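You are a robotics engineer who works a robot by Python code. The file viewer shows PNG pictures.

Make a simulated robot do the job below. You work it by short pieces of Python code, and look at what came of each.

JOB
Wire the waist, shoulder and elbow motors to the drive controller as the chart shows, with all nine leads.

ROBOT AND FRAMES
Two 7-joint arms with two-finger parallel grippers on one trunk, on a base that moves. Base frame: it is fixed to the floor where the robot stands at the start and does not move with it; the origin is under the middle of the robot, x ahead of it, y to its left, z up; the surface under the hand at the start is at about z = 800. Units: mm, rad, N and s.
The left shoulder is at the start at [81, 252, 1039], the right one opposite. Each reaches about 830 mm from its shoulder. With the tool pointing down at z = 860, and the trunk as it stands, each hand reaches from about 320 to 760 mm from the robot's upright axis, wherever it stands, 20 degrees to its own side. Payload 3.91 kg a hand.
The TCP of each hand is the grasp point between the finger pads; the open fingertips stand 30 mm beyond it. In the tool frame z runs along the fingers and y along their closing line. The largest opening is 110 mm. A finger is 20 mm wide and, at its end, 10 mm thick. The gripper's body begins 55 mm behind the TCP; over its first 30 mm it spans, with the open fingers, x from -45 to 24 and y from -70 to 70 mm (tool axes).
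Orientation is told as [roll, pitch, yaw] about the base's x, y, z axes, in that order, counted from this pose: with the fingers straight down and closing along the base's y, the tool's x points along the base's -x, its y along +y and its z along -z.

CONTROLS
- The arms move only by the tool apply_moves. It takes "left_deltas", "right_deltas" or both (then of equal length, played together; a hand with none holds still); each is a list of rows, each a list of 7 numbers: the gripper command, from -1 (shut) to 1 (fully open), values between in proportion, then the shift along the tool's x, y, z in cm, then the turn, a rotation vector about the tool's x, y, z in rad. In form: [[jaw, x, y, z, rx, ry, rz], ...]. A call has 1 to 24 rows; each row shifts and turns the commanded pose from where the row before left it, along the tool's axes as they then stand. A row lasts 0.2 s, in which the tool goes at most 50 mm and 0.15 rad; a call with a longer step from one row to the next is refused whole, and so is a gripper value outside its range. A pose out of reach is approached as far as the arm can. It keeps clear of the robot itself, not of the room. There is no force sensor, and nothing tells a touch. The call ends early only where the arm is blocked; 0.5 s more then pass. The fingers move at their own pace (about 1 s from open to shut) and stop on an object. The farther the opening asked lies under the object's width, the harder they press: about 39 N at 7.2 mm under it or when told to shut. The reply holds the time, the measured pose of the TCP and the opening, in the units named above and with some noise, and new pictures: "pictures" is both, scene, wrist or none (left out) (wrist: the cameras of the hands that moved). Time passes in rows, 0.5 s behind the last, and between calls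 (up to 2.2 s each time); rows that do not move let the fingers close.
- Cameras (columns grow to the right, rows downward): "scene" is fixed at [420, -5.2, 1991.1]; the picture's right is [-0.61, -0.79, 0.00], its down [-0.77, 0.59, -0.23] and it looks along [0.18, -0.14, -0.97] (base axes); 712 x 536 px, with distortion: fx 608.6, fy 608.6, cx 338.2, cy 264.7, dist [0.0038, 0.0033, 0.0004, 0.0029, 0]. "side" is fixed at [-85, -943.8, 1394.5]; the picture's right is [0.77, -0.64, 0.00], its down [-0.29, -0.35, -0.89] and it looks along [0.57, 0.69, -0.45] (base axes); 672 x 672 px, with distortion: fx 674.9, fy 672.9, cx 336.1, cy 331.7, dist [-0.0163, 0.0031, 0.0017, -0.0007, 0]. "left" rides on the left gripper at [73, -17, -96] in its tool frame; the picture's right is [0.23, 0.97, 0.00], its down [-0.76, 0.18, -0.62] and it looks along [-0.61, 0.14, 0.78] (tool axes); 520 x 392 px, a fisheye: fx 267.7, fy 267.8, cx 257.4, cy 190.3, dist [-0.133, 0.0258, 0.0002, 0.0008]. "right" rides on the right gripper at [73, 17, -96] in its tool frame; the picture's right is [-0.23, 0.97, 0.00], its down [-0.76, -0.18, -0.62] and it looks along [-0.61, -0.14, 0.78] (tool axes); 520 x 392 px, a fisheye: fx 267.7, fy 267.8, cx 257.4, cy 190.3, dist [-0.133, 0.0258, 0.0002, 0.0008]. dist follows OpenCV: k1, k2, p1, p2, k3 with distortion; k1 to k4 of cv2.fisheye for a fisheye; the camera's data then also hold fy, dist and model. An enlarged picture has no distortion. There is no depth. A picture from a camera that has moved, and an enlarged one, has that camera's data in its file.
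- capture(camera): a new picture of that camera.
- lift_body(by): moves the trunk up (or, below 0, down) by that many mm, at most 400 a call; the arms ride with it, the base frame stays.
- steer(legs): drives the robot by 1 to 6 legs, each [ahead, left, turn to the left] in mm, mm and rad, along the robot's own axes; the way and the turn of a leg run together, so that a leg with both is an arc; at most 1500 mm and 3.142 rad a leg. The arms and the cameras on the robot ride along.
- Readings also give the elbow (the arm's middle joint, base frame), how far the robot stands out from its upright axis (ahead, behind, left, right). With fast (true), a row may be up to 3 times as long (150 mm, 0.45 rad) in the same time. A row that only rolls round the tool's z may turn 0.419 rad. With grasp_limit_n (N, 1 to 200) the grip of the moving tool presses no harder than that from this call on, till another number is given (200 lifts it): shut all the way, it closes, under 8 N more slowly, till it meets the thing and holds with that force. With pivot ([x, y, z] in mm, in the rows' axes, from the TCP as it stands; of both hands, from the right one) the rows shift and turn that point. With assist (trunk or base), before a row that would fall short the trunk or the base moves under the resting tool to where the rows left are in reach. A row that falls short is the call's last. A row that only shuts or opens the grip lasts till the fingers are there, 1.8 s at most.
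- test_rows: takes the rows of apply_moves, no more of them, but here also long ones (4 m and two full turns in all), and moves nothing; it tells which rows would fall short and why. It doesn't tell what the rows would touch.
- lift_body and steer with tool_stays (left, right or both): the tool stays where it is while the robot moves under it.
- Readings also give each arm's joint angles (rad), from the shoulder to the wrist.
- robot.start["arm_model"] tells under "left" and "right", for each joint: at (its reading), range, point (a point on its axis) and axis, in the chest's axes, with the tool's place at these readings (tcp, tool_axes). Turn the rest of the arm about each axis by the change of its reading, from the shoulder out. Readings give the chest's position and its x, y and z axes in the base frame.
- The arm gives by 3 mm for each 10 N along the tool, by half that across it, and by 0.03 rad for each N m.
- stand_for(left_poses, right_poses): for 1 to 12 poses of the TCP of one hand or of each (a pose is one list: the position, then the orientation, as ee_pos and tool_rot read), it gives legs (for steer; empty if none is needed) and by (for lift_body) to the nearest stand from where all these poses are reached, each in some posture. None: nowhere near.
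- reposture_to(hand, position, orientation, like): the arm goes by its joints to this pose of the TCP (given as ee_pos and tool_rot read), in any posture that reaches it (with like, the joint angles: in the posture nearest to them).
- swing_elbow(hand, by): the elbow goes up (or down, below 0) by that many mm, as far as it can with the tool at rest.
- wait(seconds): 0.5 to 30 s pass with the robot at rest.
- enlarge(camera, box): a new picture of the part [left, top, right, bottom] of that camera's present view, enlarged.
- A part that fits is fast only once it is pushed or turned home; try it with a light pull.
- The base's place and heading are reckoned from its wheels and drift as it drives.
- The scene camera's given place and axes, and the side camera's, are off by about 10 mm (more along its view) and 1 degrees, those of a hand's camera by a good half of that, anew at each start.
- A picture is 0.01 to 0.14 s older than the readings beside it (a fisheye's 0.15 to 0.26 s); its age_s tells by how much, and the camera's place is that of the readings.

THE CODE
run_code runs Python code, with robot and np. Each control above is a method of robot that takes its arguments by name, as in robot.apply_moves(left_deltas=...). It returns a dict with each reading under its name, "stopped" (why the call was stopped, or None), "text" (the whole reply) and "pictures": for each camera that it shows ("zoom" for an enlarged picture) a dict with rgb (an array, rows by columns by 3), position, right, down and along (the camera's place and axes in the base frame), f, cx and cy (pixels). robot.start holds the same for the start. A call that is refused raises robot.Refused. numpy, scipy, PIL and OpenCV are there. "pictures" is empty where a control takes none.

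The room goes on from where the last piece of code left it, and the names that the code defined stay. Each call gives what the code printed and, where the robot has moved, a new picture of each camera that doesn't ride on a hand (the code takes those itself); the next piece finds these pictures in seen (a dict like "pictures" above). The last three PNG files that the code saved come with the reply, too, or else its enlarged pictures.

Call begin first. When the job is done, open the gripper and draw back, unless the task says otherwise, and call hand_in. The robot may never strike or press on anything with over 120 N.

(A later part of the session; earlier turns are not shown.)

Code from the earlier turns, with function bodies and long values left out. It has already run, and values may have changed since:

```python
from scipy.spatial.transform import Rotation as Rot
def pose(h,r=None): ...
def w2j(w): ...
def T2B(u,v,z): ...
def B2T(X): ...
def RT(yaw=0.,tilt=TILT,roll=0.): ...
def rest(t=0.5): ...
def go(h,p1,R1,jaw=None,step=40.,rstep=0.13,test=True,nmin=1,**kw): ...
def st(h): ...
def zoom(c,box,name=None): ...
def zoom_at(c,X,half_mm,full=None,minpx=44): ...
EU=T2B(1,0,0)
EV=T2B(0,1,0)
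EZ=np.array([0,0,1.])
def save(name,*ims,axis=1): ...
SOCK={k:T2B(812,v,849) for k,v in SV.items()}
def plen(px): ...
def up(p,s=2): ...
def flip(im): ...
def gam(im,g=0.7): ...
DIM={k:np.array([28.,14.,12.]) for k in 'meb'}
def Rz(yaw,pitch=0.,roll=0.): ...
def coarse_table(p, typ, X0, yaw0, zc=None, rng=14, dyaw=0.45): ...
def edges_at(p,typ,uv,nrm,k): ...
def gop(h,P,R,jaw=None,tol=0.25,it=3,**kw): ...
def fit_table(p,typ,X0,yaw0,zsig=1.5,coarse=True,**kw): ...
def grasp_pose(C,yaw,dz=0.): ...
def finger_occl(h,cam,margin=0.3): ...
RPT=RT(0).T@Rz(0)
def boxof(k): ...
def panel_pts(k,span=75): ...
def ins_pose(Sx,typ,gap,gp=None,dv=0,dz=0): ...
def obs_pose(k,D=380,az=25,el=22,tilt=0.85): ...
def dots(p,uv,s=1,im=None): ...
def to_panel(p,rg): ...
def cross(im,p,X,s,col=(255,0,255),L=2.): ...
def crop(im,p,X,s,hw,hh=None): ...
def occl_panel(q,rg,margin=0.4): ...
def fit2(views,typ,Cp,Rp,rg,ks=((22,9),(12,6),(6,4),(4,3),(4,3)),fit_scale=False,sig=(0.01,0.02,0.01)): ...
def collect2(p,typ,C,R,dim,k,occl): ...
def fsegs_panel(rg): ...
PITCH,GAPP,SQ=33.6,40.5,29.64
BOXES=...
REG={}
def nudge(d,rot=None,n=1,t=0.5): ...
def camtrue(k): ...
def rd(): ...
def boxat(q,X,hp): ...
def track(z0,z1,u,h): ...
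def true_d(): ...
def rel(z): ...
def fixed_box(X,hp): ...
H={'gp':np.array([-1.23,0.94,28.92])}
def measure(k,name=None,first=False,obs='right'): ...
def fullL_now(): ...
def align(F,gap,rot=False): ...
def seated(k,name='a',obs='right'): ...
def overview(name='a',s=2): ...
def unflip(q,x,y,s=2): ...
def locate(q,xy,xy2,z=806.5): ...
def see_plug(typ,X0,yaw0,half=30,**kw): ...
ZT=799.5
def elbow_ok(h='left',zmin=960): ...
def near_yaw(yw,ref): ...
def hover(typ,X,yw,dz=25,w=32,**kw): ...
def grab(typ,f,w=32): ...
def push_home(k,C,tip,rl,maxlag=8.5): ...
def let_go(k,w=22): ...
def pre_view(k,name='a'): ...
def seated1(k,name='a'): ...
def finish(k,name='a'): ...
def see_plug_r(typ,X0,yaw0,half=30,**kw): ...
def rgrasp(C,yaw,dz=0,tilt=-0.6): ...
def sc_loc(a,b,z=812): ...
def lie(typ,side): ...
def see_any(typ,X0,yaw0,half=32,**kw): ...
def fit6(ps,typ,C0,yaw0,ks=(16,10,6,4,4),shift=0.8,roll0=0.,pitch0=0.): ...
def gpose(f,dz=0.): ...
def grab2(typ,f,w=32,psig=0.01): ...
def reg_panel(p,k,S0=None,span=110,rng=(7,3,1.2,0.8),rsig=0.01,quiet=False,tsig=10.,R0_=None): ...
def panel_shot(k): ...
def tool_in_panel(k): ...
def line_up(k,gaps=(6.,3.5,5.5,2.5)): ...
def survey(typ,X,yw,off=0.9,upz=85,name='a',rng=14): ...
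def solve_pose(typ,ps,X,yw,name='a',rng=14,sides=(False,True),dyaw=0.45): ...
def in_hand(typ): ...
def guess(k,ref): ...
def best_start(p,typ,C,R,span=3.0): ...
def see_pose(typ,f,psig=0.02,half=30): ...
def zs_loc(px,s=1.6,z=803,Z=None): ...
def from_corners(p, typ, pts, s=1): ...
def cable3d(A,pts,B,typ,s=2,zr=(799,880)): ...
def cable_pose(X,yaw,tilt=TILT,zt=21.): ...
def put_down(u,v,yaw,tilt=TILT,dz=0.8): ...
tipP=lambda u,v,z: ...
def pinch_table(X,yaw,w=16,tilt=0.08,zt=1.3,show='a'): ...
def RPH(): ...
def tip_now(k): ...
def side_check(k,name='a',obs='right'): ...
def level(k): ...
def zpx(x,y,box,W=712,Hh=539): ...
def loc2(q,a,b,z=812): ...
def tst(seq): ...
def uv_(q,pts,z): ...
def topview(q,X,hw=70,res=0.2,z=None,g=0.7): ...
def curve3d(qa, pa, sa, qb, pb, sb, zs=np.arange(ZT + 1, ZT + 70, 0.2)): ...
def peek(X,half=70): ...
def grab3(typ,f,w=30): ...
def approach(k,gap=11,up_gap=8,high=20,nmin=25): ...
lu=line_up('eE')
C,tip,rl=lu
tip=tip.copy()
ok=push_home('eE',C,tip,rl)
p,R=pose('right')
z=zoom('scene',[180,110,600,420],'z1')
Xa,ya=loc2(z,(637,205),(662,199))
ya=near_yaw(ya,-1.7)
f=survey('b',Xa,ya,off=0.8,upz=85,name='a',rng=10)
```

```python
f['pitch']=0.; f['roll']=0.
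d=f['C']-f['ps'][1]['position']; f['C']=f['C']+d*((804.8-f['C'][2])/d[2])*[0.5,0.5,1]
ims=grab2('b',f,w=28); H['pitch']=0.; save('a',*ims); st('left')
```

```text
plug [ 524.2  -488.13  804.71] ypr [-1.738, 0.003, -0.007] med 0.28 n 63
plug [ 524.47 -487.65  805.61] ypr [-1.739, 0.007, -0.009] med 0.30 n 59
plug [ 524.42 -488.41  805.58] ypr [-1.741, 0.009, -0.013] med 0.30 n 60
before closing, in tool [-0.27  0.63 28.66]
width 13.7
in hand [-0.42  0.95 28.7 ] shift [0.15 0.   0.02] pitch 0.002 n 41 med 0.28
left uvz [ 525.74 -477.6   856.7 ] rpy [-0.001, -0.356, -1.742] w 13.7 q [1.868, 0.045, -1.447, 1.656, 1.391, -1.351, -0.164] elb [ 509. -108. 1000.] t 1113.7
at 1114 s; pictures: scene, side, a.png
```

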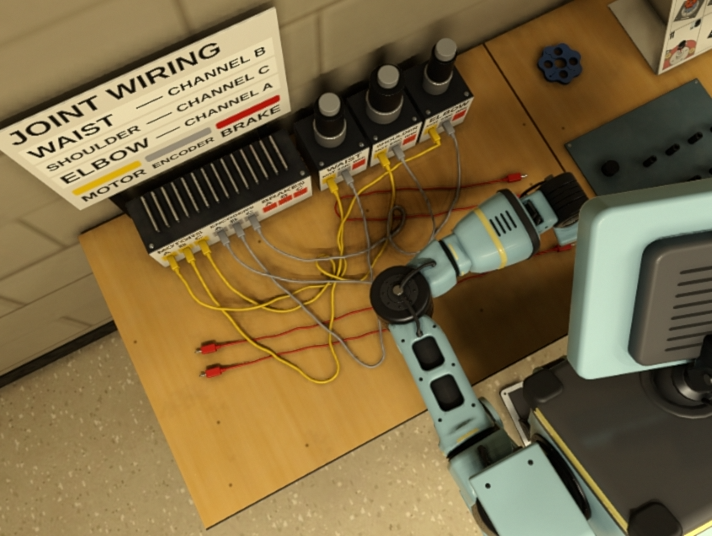

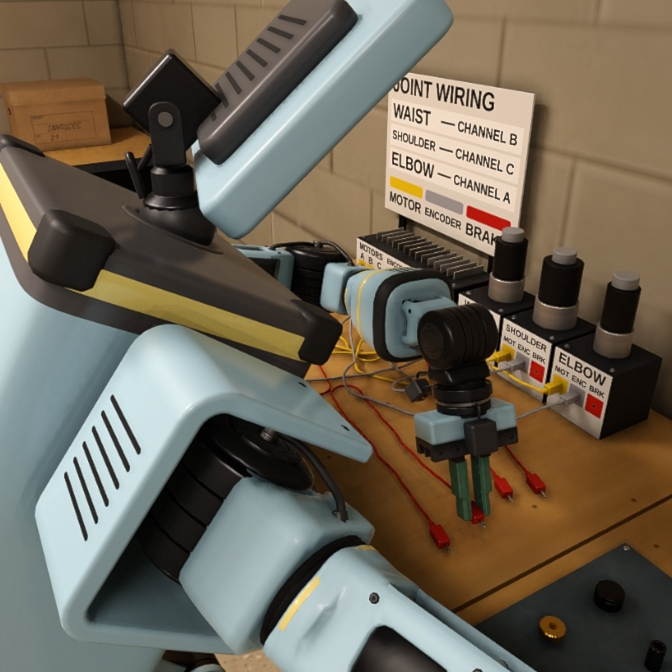

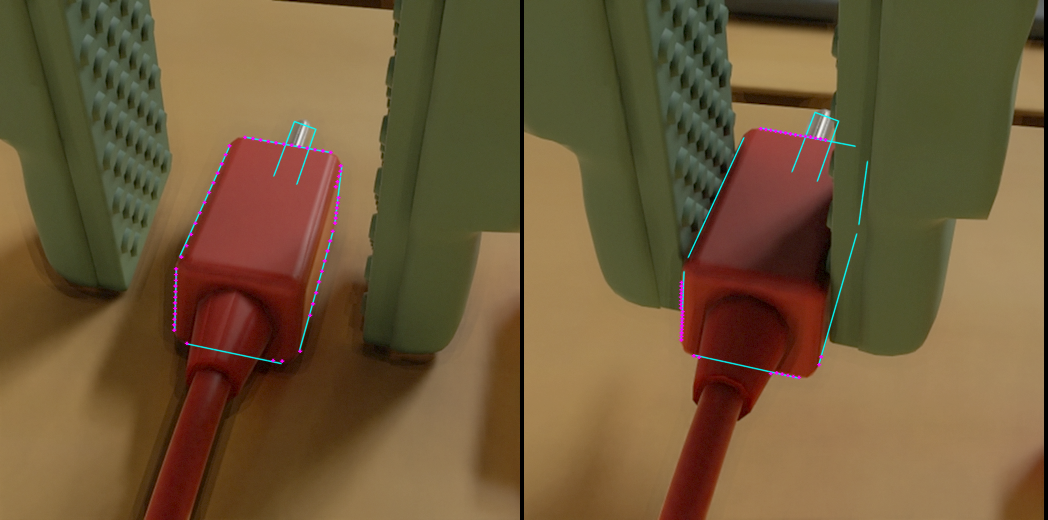

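```python
go('left',T2B(520,-520,960),RT(-1.6),step=20)
go('left',T2B(540,-530,1070),RT(-1.1),step=20); rest(0.6); st('left')
z2=zoom('side',[300,260,620,580],'z2')
```

```text
left uvz [ 539.8  -531.39 1071.8 ] rpy [0.002, -0.356, -1.105] w 13.7 q [2.271, -0.19, -1.213, 1.408, 1.496, -1.611, 0.506] elb [ 503. -186. 1140.] t 1117.8
at 1118 s; pictures: scene, side, z2.png
```

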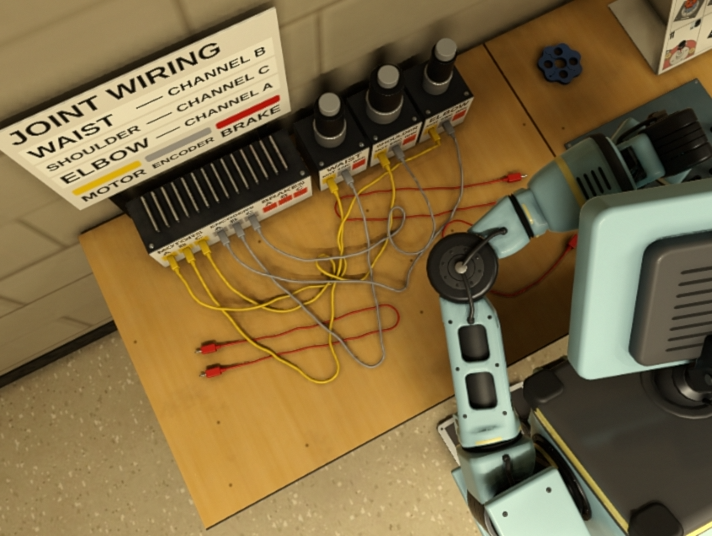

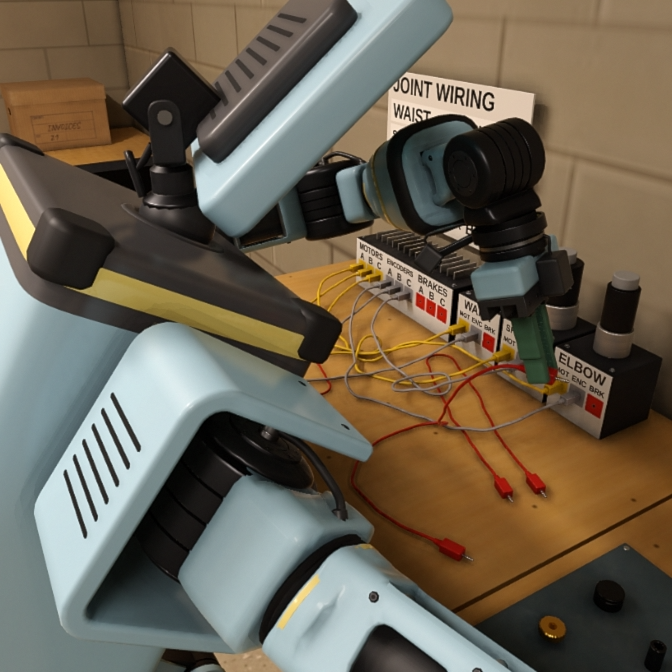

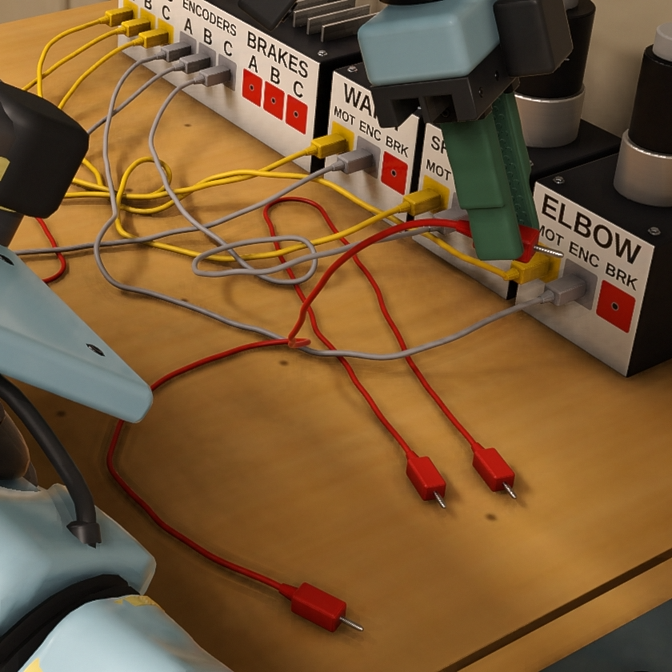

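```python
go('left',T2B(600,-330,1080),RT(-0.4),step=25); go('left',T2B(680,-100,1020),RT(0.0),step=25); elbow_ok()
guess('bC','eC'); approach('bC',9); g=pre_view('bC','a'); print(H['gp'])
P,R=obs_pose('bC',D=380); print(B2T(P))
go('right',T2B(620,-480,1060),RT(1.0,0.85),step=30); go('right',P,R,step=20); rest(0.6); st('right')
REG['right','bC']=REG['right','mW']+SOCK['bC']-SOCK['mW']
side_check('bC','b')
```

```text
panel bC [806.87 -57.91 848.46] rot [-0.009, 0.001, 0.01] n 75 med 0.039 sd [0.46 0.07 0.3 ]
left uvz [761.62 -58.85 874.7 ] rpy [-0.006, -0.357, 0.012] w 13.7 q [1.946, 0.775, -1.401, 1.496, 1.216, -1.344, 0.74] elb [ 441.  118. 1042.] t 1127.8
tip [-7.82 -1.08  0.25] 73 0.039
in hand [-0.01  0.96 27.83] shift [-0.69  0.01  0.67] pitch 0.004 n 42 med 0.44
[-0.42  0.95 28.7 ]
[ 720.83 -277.95  984.46]
right uvz [ 722.85 -280.38  984.3 ] rpy [-0.002, -0.847, 1.131] w 5.8 q [1.695, 0.162, -0.86, 1.491, 1.112, -1.267, -0.096] elb [ 496. -627.  963.] t 1133.5
tip [-7.9  -1.05  0.46] px/mm 12.9
at 1133 s; pictures: scene, side, a.png, b.png
```

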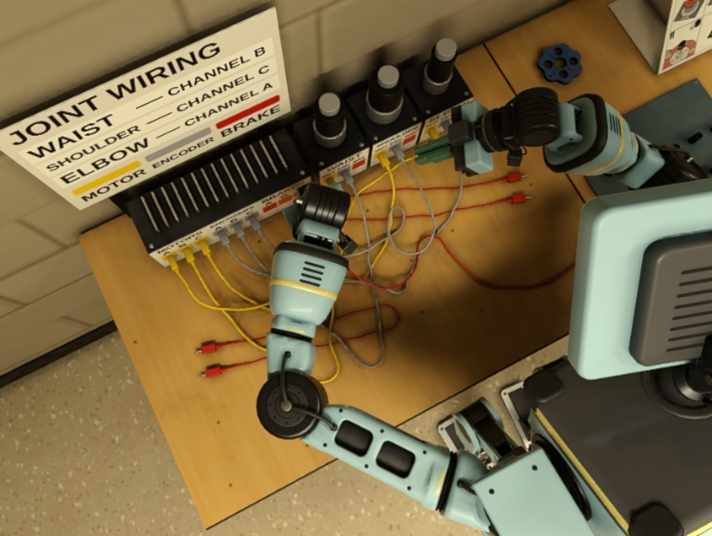

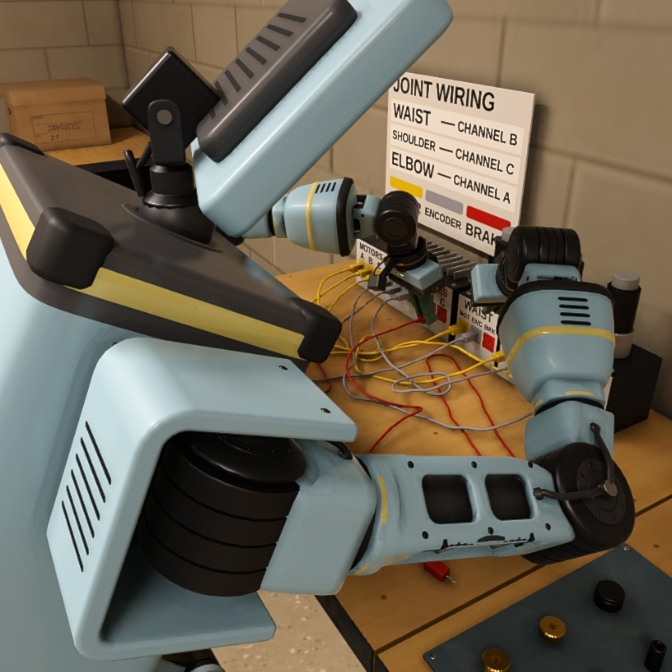

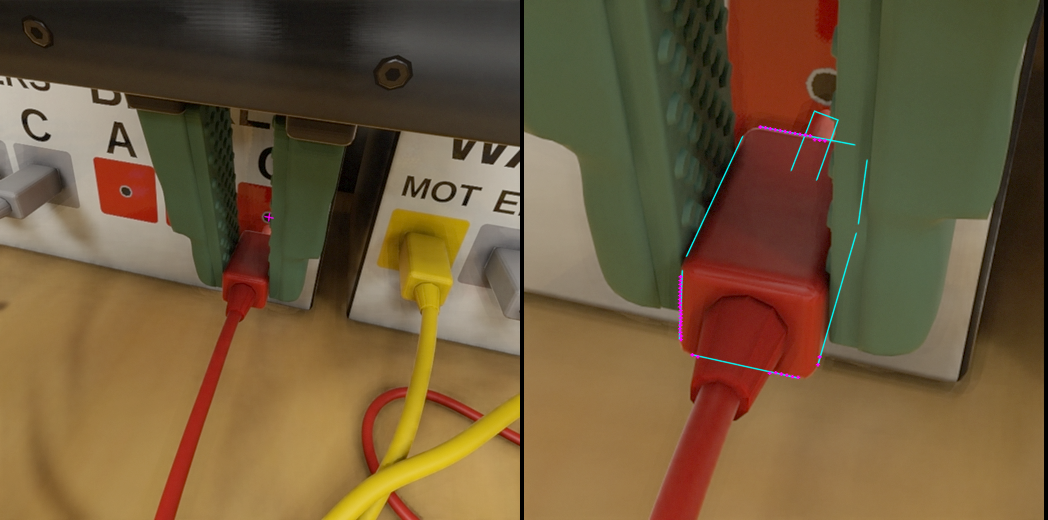

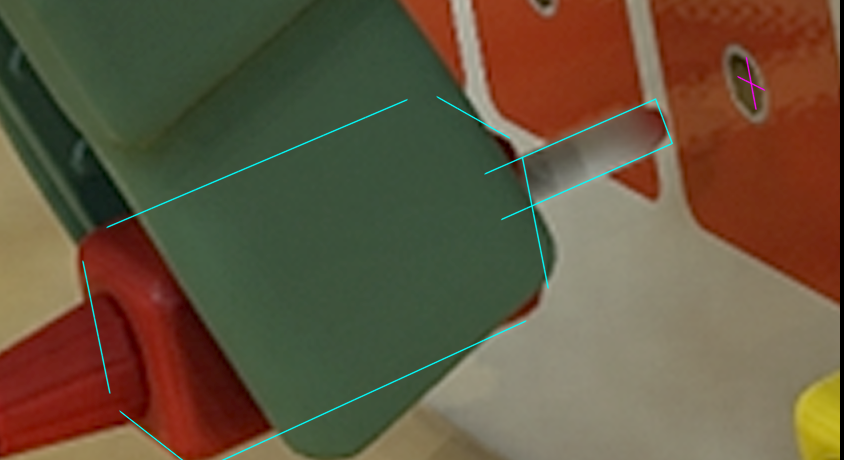

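```python
level('bC'); lu=line_up('bC'); b=side_check('bC',None); g,im=in_hand('b'); save('a',b); save('b',im)
```

```text
tip [-2.22 -0.36 -0.2 ] aim [-2.44 -0.07 -0.04] spread [0.23 0.2  0.21] 78 sd [0.44 0.09 0.25]
tip [-2.01 -0.3  -0.33] px/mm 12.9
in hand [-0.05  0.96 27.92] shift [-0.62  0.01  0.6 ] pitch 0.003 n 42 med 0.37
at 1139 s; pictures: scene, side, a.png, b.png
```

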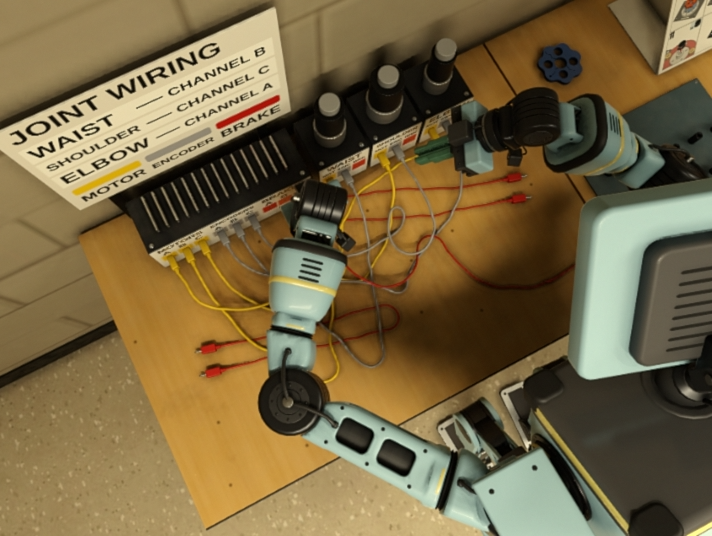

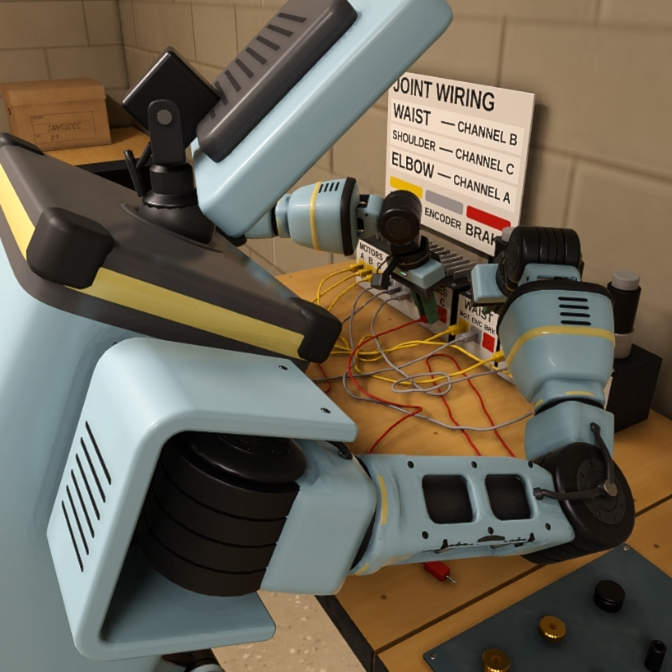

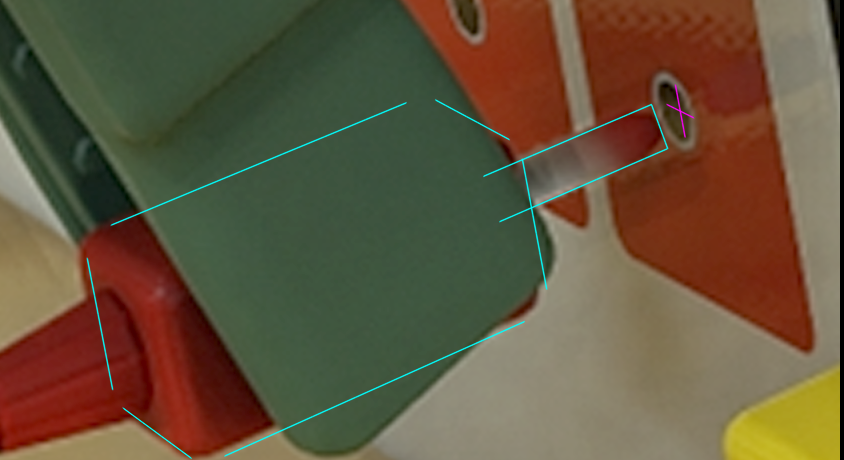

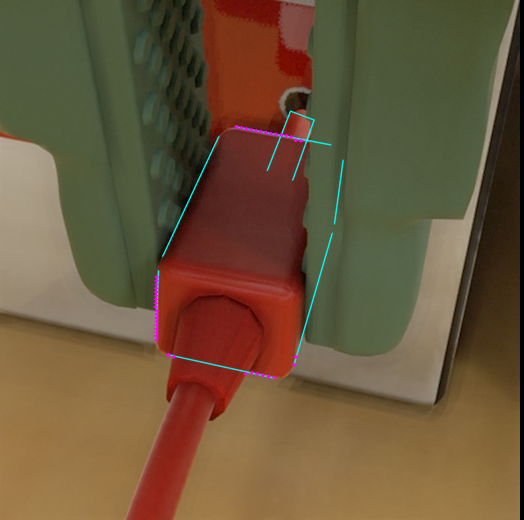

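```python
C,tip,rl=lu; tip=tip.copy(); tip[1]=-0.9; tip[2]=-0.3
ok=push_home('bC',C,tip,rl); print('home',ok)
b=side_check('bC',None)
if ok: let_go('bC'); im=seated1('bC',None); save('a',im,flip(zoom_at('right',REG['right','bC']-EU*14,45)['rgb']))
save('b',b)
```

```text
push C [-25.26   0.22   0.13] in 2.6 lag 0.4 pitch -0.347
  push C [-22.2    0.19   0.42] in 5.6 lag 0.9 pitch -0.344
  push C [-19.94   0.3    0.35] in 7.9 lag 2.1 pitch -0.343
  push C [-18.56   0.18   0.5 ] in 9.3 lag 4.2 pitch -0.339
  push C [-14.36   0.1    0.59] in 13.5 lag 3.5 pitch -0.337
  push C [-14.4    0.1    0.73] in 13.4 lag 5.6 pitch -0.333
  push C [-13.99   0.15   0.54] in 13.8 lag 7.2 pitch -0.327
  push C [-13.97   0.17   0.59] in 13.9 lag 9.1 pitch -0.326
  light pull C [-14.18   0.12   0.16] -0.351
home True
tip [13.63 -0.02  0.24] px/mm 12.9
seated bC [-14.22   0.54  -0.02] [0.038, 0.011, 0.028] 79
at 1155 s; pictures: scene, side, a.png, b.png
```

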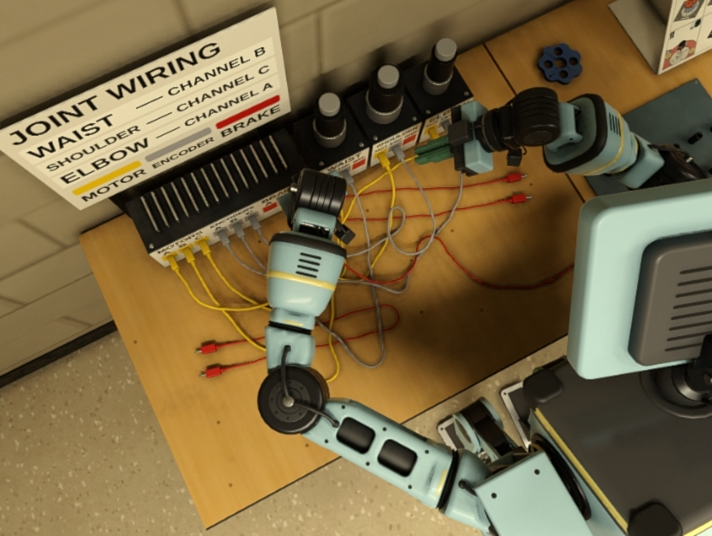

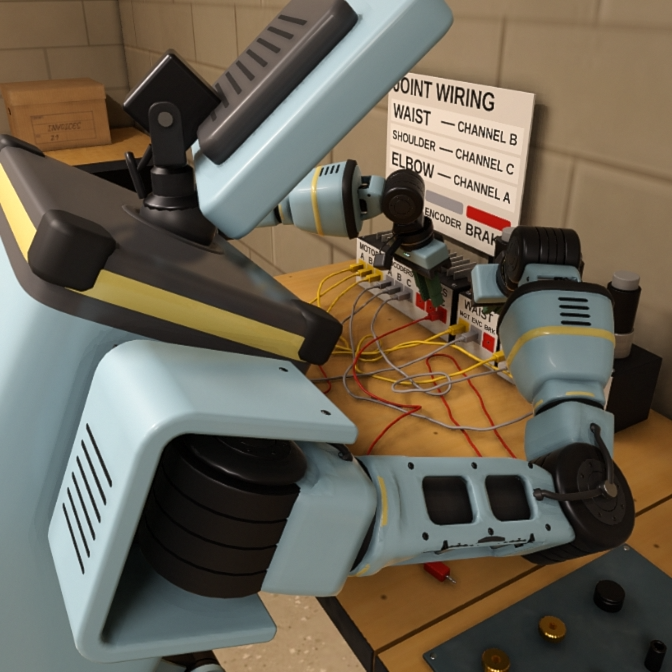

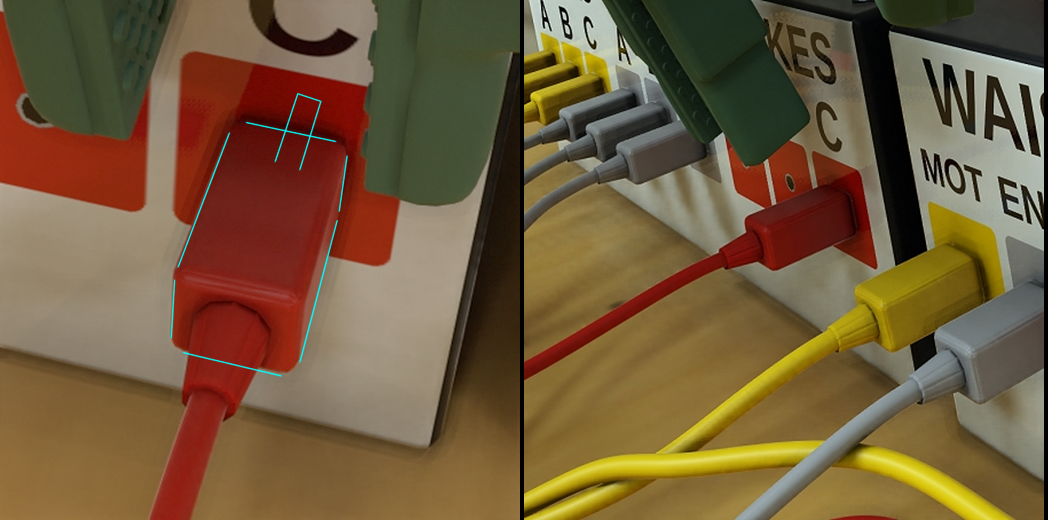

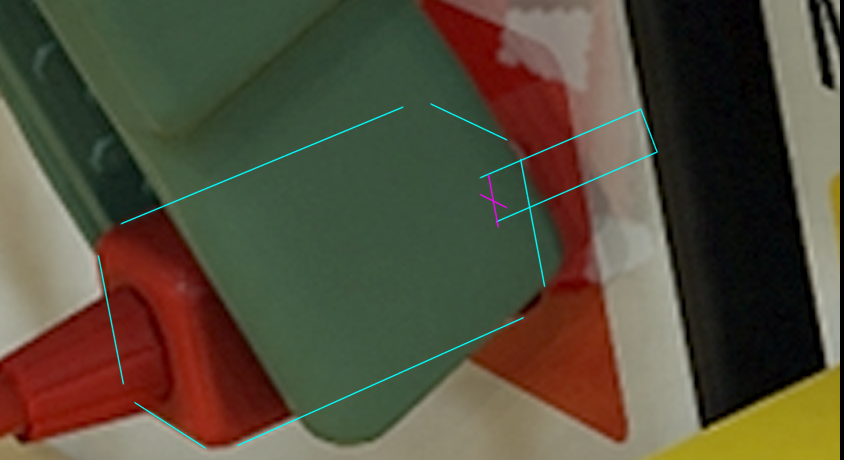

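```python
def park_right():
    p,R=pose('right'); go('right',p+EZ*70-EU*60,R,step=30); go('right',T2B(590,-760,1100),RT(0.8,0.7),step=35); elbow_ok('right')
park_right()
p,R=pose('left'); go('left',p+EZ*90-EU*40,R,step=30)
go('left',T2B(560,-150,1020),RT(-0.4),jaw=w2j(60)); go('left',T2B(490,-440,960),RT(-0.7)); elbow_ok(); rest(0.6)
X0=T2B(478,-490,806); q=rel(zoom_at('left',X0,80,fullL_now())); im,C0=topview(q,X0,78,0.3,z=ZT+12.4); save('a',flip(gam(q['rgb'],0.7)),im); st('left')
```

```text
left uvz [ 489.9  -441.68  959.3 ] rpy [-0.001, -0.354, -0.696] w 59.9 q [2.171, 0.056, -1.428, 1.977, 1.346, -1.56, 1.218] elb [ 522. -103. 1099.] t 1165.1
at 1165 s; pictures: scene, side, a.png
```

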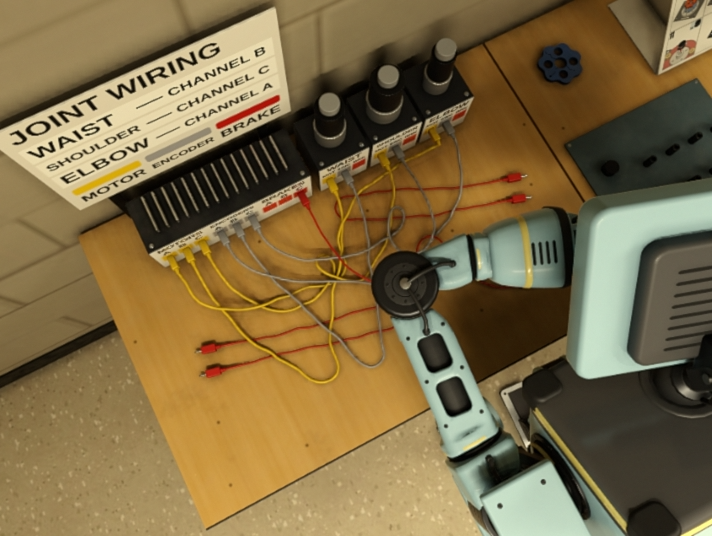

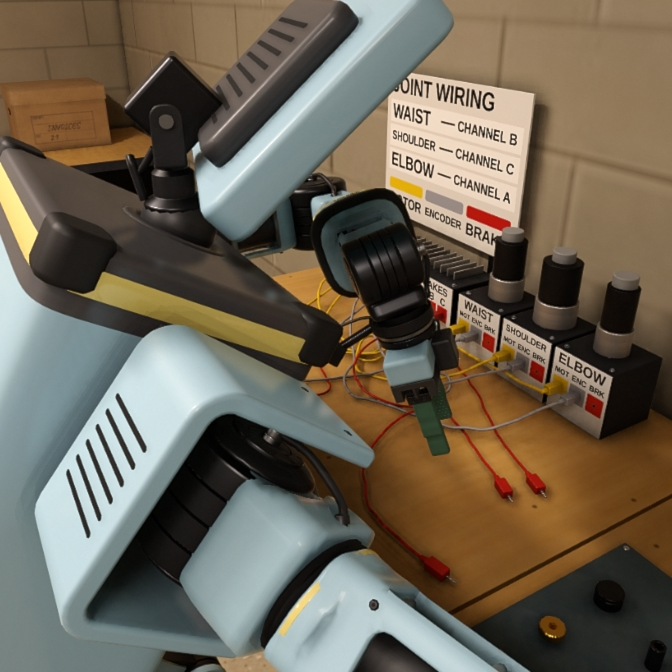

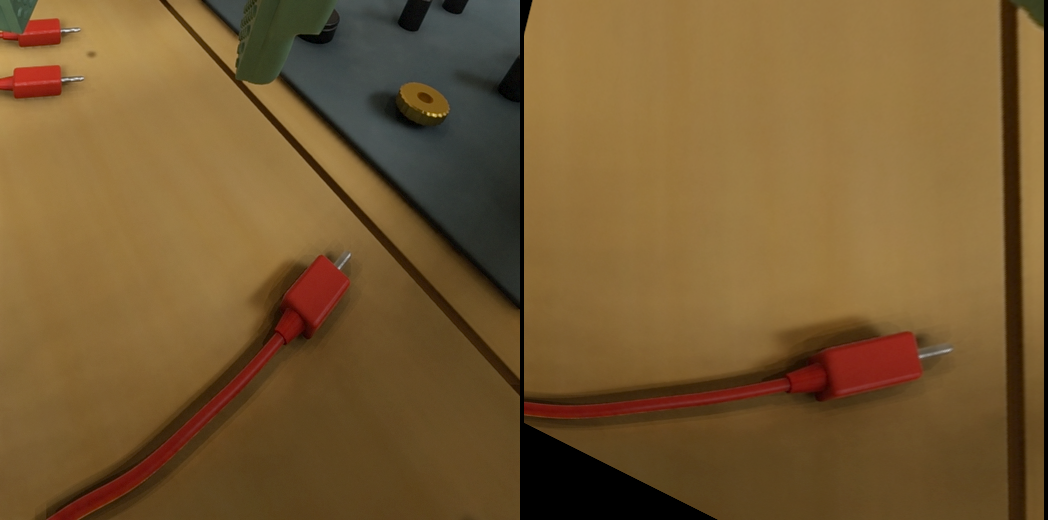

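```python
f=survey('b',T2B(446.5,-516.4,806),-1.35,off=-0.8,upz=85,name='b',rng=5); st('left')
assert f['bad']<0.8
f['pitch']=0.; f['roll']=0.; f['C'][2]=np.clip(f['C'][2],804.8,808)
ims=grab2('b',f,w=30); H['pitch']=0.; save('a',*ims); st('left')
```

```text
flat ypr [-1.354, -0.002, -0.01] [[447.3, -517.9, 803.2], [448.9, -518.7, 805.5]] err 0.29 n 125
side ypr [-1.383, -0.129, -0.013] [[449.3, -511.6, 811.2], [446.1, -512.3, 813.2]] err 0.94 n 110
left uvz [ 446.35 -516.78  876.  ] rpy [-0.004, -0.349, -1.345] w 69.7 q [2.0, -0.098, -1.564, 1.834, 1.272, -1.325, 0.604] elb [ 514. -154. 1045.] t 1171.0
plug [ 449.81 -518.75  804.35] ypr [-1.355, 0.003, -0.005] med 0.25 n 63
plug [ 450.06 -518.8   805.47] ypr [-1.356, 0.006, -0.012] med 0.32 n 61
plug [ 450.13 -518.51  804.3 ] ypr [-1.359, 0.007, -0.016] med 0.33 n 61
before closing, in tool [-0.54  1.27 29.04]
width 13.6
in hand [-0.73  0.96 28.58] shift [0.02 0.01 0.5 ] pitch 0.007 n 38 med 0.26
left uvz [ 446.77 -507.48  856.1 ] rpy [-0.004, -0.36, -1.355] w 13.6 q [1.96, -0.066, -1.592, 1.862, 1.223, -1.302, 0.595] elb [ 510. -143. 1028.] t 1177.4
at 1177 s; pictures: scene, side, b.png, a.png
```

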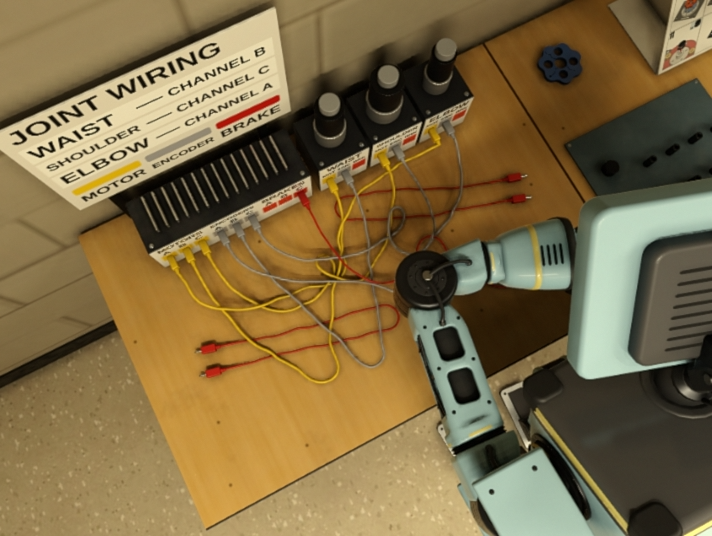

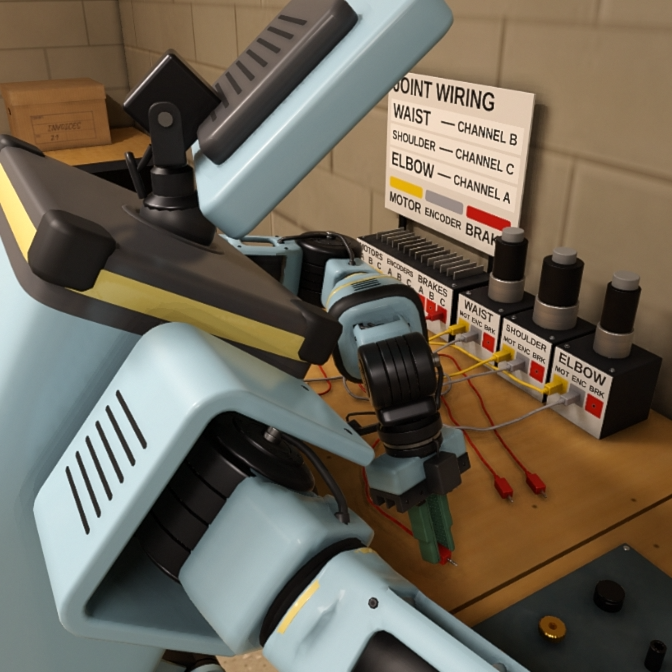

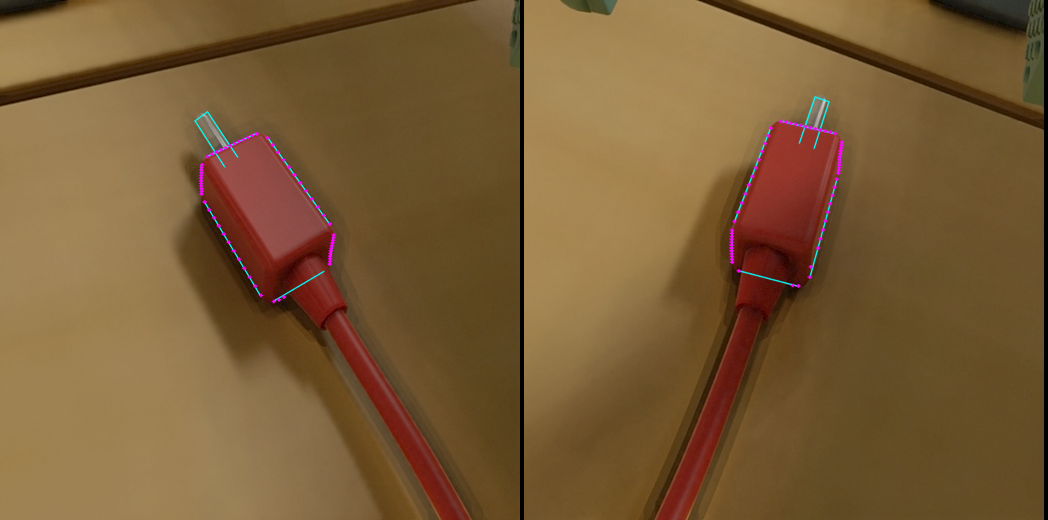

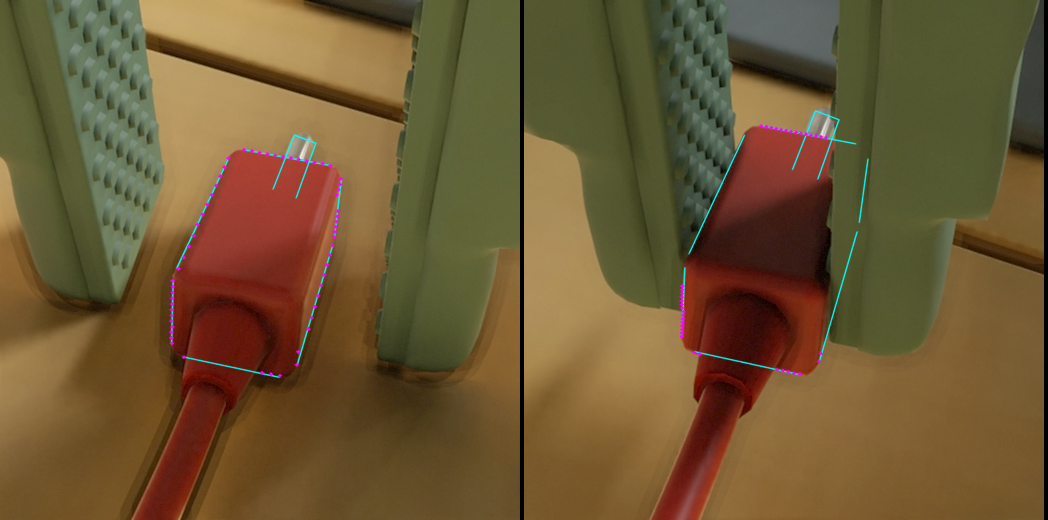

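```python
for k in SOCK: print(k,B2T(SOCK[k]).round(2), B2T(REG['left',k]).round(2) if ('left',k) in REG else '')
go('left',T2B(480,-450,960),RT(-0.9),step=25); go('left',T2B(620,-340,990),RT(-0.2),step=25); elbow_ok()
guess('bS','eS'); P,R=ins_pose(REG['left','bS'],'b',20,H['gp']); go('left',P+EZ*70-EU*30,R,step=25); go('left',P+EZ*25,R,step=15); rest(0.6)
q=rel(zoom_at('left',REG['left','bS'],105,fullL_now())); save('a',flip(gam(up(q,2),0.8))); st('left')
```

```text
mA [805.71 219.23 846.67] [804.74 220.95 848.25]
mB [804.6  185.29 847.95] [805.23 184.62 847.78]
mC [803.7  151.91 848.63] [804.02 155.87 847.84]
eA [802.76 111.35 849.44] [804.35 115.21 848.69]
eB [803.1   78.51 849.69] [804.45  81.76 849.05]
eC [803.7   45.61 849.68] [804.98  48.96 848.6 ]
bA [802.71   5.77 850.46] 
bB [803.31 -27.11 850.52] 
bC [803.48 -60.48 850.62] [806.59 -56.41 848.08]
mW [ 803.85 -124.01  851.12] [ 808.   -123.53  847.86]
eW [ 804.57 -157.14  851.34] [ 806.79 -153.33  848.27]
bW [ 804.82 -189.77  851.28] 
mS [ 803.8  -237.83  852.18] [ 808.15 -233.38  847.83]
eS [ 804.07 -270.71  852.23] [ 807.94 -266.28  848.14]
bS [ 804.64 -303.63  852.34] 
mE [ 804.77 -351.52  852.22] [ 808.41 -347.08  848.55]
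eE [ 805.25 -384.54  852.43] [ 808.83 -379.26  848.33]
bE [ 805.34 -417.54  852.56] 
left uvz [ 750.7  -299.42  901.2 ] rpy [-0.003, -0.355, 0.004] w 13.6 q [2.065, 0.239, -1.487, 1.33, 1.19, -1.463, 1.098] elb [ 516.  -44. 1063.] t 1184.2
at 1184 s; pictures: scene, side, a.png
```

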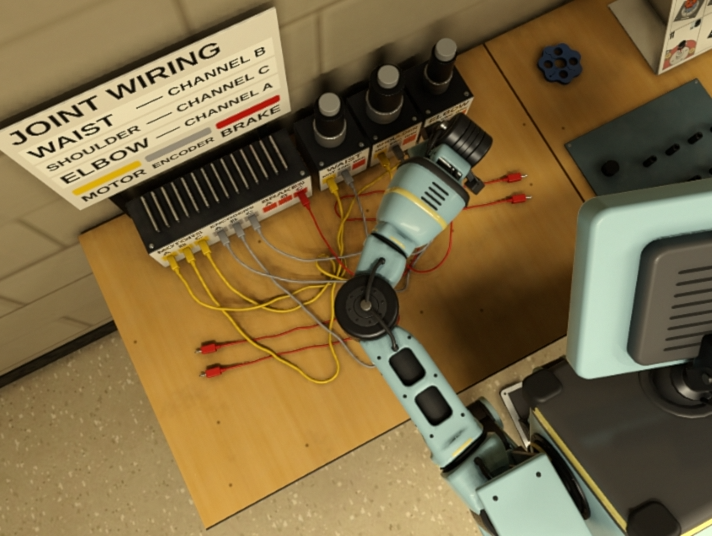

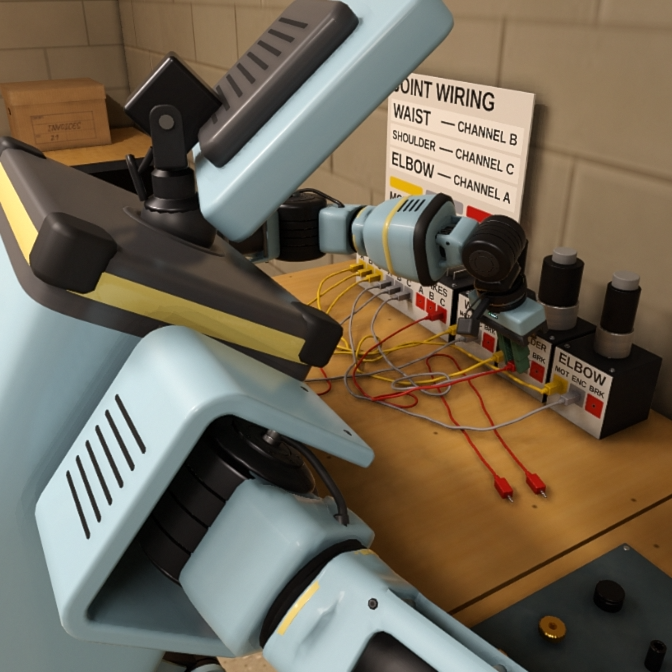

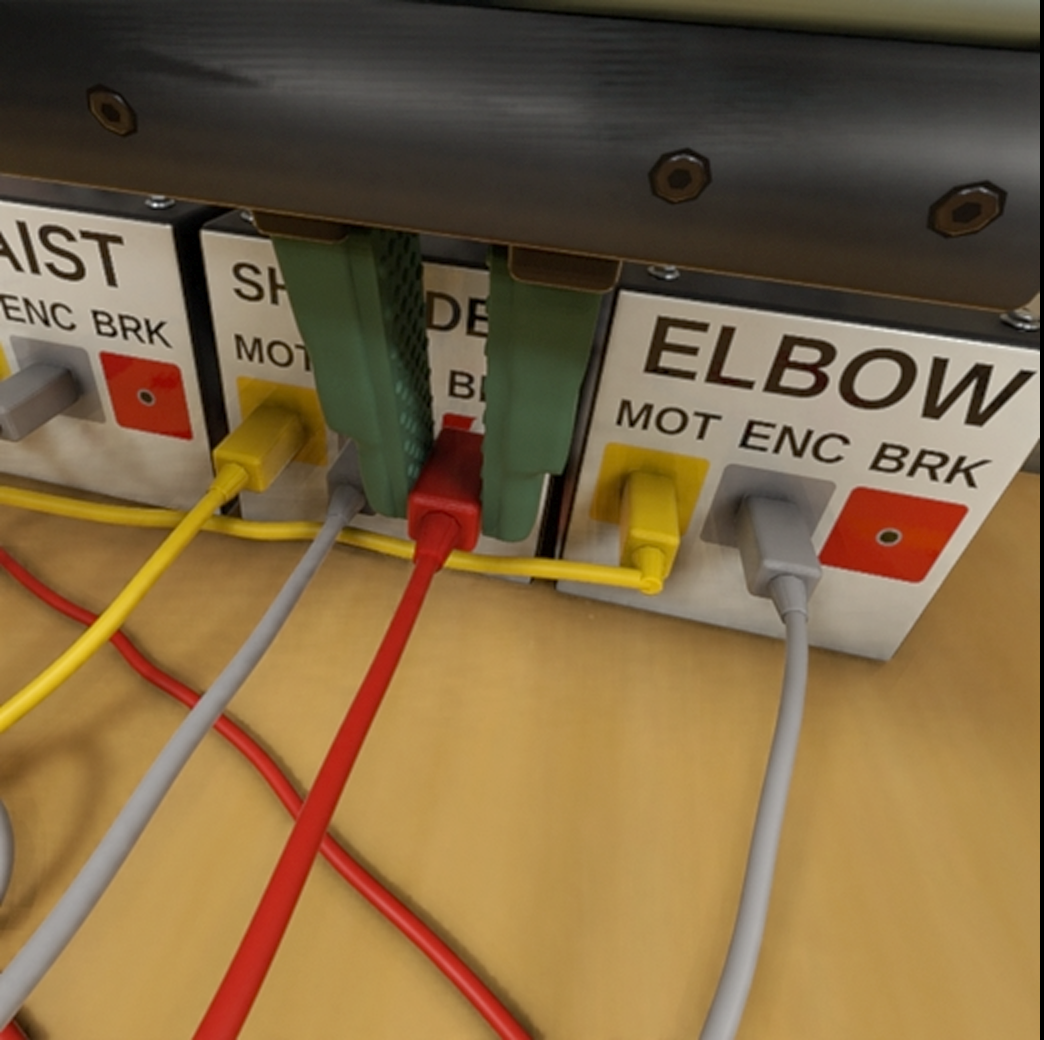

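```python
print(BOXES,SQ)
BOX0={k:dict(v) for k,v in BOXES.items()}
def merged(pitch):
    M={}
    for i,b in enumerate('WSE'):
        o0=BOX0[b]['m'+b]
        for kk,o in BOX0[b].items(): M[kk]=o-o0-i*pitch
    return M
for pitch in(113.0,113.4,113.7,114.0,114.4):
    M=merged(pitch); BOXES.update(W=M,S=M,E=M)
    rl=reg_panel(q,'bS',REG['left','bS'],span=130,rng=(7,4,2,1.2,0.8),tsig=6); print('   pitch',pitch)
save('a',flip(dots(q,rl['uv'])))
```

```text
{'ctl': {'mA': 141.3, 'mB': 107.7, 'mC': 74.1, 'eA': 33.6, 'eB': 0, 'eC': -33.6, 'bA': -74.1, 'bB': -107.7, 'bC': -141.3}, 'W': {'mW': 33.6, 'eW': 0, 'bW': -33.6}, 'S': {'mS': 33.6, 'eS': 0, 'bS': -33.6}, 'E': {'mE': 33.6, 'eE': 0, 'bE': -33.6}} 29.64
panel bS [ 804.53 -301.54  850.76] rot [0.001, -0.011, 0.025] n 152 med 0.081 sd [0.03 0.04 0.03]
   pitch 113.0
panel bS [ 804.96 -301.24  850.47] rot [-0.0, -0.01, 0.023] n 154 med 0.078 sd [0.03 0.04 0.03]
   pitch 113.4
panel bS [ 805.27 -300.99  850.26] rot [-0.002, -0.01, 0.021] n 161 med 0.082 sd [0.03 0.04 0.03]
   pitch 113.7
panel bS [ 805.62 -300.8   850.01] rot [-0.002, -0.008, 0.02] n 161 med 0.086 sd [0.03 0.04 0.03]
   pitch 114.0
panel bS [ 806.07 -300.52  849.71] rot [-0.004, -0.007, 0.018] n 161 med 0.088 sd [0.03 0.04 0.03]
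   pitch 114.4
at 1184 s; pictures: a.png
```

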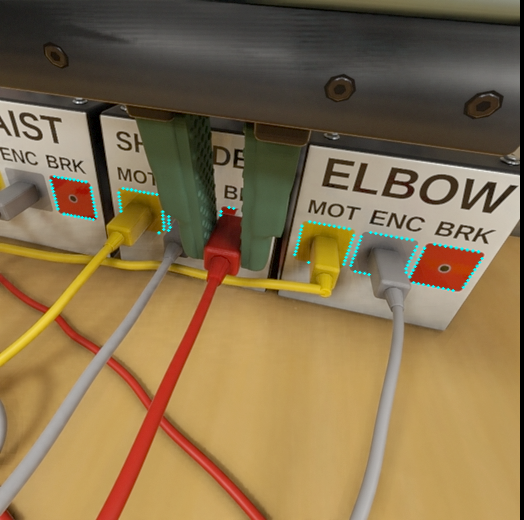

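```python
for pitch in(115.0,115.5,116.0,116.4,116.8,117.2,118):
    M=merged(pitch); BOXES.update(W=M,S=M,E=M); print('pitch',pitch,end=' ')
    rl=reg_panel(q,'bS',REG['left','bS'],span=130,rng=(7,4,2,1.2,0.8),tsig=6)
BOXES.update({k:dict(v) for k,v in BOX0.items()})
for k,S0 in(('bW',REG['left','eW']-EV*33),('mS',REG['left','mS']),('mE',REG['left','mE'])):
    try: reg_panel(q,k,S0,rng=(7,4,2,1.2,0.8),tsig=6,rsig=0.003,R0_=Rz(0)@Rot.from_rotvec([-0.008,0.005,0.008]).as_matrix())
    except Exception as e: print(k,e)
```

```text
pitch 115.0 panel bS [ 806.68 -300.01  849.28] rot [-0.006, -0.005, 0.014] n 159 med 0.092 sd [0.03 0.03 0.03]
pitch 115.5 panel bS [ 807.17 -299.57  848.95] rot [-0.009, -0.005, 0.01] n 160 med 0.087 sd [0.03 0.03 0.03]
pitch 116.0 panel bS [ 807.68 -299.18  848.59] rot [-0.01, -0.003, 0.007] n 160 med 0.084 sd [0.03 0.03 0.03]
pitch 116.4 panel bS [ 808.07 -298.87  848.3 ] rot [-0.012, 0.0, 0.006] n 160 med 0.081 sd [0.03 0.03 0.03]
pitch 116.8 panel bS [ 808.56 -298.54  847.95] rot [-0.014, 0.003, 0.003] n 160 med 0.075 sd [0.03 0.02 0.03]
pitch 117.2 panel bS [ 809.05 -298.24  847.59] rot [-0.016, 0.006, -0.0] n 160 med 0.072 sd [0.03 0.03 0.03]
pitch 118 panel bS [ 809.94 -297.62  846.96] rot [-0.019, 0.01, -0.005] n 158 med 0.087 sd [0.03 0.03 0.03]
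panel bW [ 807.66 -182.21  846.75] rot [0.001, -0.001, 0.003] n 69 med 0.078 sd [0.3  0.18 0.19]
panel mS [ 807.52 -231.75  847.63] rot [-0.001, 0.001, -0.0] n 32 med 0.051 sd [0.27 0.09 0.18]
panel mE [ 807.85 -348.    849.18] rot [-0.001, -0.003, 0.003] n 95 med 0.074 sd [0.16 0.07 0.12]
at 1184 s; pictures: none, as the robot has not moved
```

```python
M=merged(116.2); BOXES.update(W=M,S=M,E=M)
def panel_shot(k):
    if k in('bW','bS'): return rel(zoom_at('left',REG['left',k]-EU*3,92,fullL_now()))
    if k=='bE': return rel(zoom_at('left',REG['left',k]-EU*3+EV*45,85,fullL_now()))
    B=boxof(k); mid=np.clip(np.mean(list(B.values()))-B[k],-22,22)
    return rel(zoom_at('left',REG['left',k]-EU*3+EV*mid,76,fullL_now()))
P,R=obs_pose('bS',D=360); go('right',P+EZ*60,R,step=30); go('right',P,R,step=20); rest(0.6); st('right')
rl=reg_panel(panel_shot('bS'),'bS',REG['left','bS'],rng=(5,3,1.2,0.8),tsig=6); REG['left','bS']=rl['S']
R=rl['R']@RPT.T; P=rl['S']-rl['R'][:,0]*(DIM['b'][0]/2+14+6)-R@H['gp']
go('left',P+EZ*20,R,step=8); go('left',P+EZ*10,R,step=5); rest(0.6)
REG['right','bS']=REG['right','eE']+SOCK['bS']-SOCK['eE']
save('a',flip(up(zoom_at('right',REG['right','bS']-EU*25,55),2)))
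```

```text
right uvz [ 729.27 -505.58  977.  ] rpy [-0.002, -0.85, 1.141] w 5.8 q [1.536, 0.579, -0.562, 1.621, 1.408, -1.414, -0.431] elb [ 441. -763.  943.] t 1188.4
panel bS [ 807.74 -298.83  848.55] rot [-0.013, 0.006, 0.005] n 91 med 0.042 sd [0.04 0.03 0.04]
at 1191 s; pictures: scene, side, a.png
```

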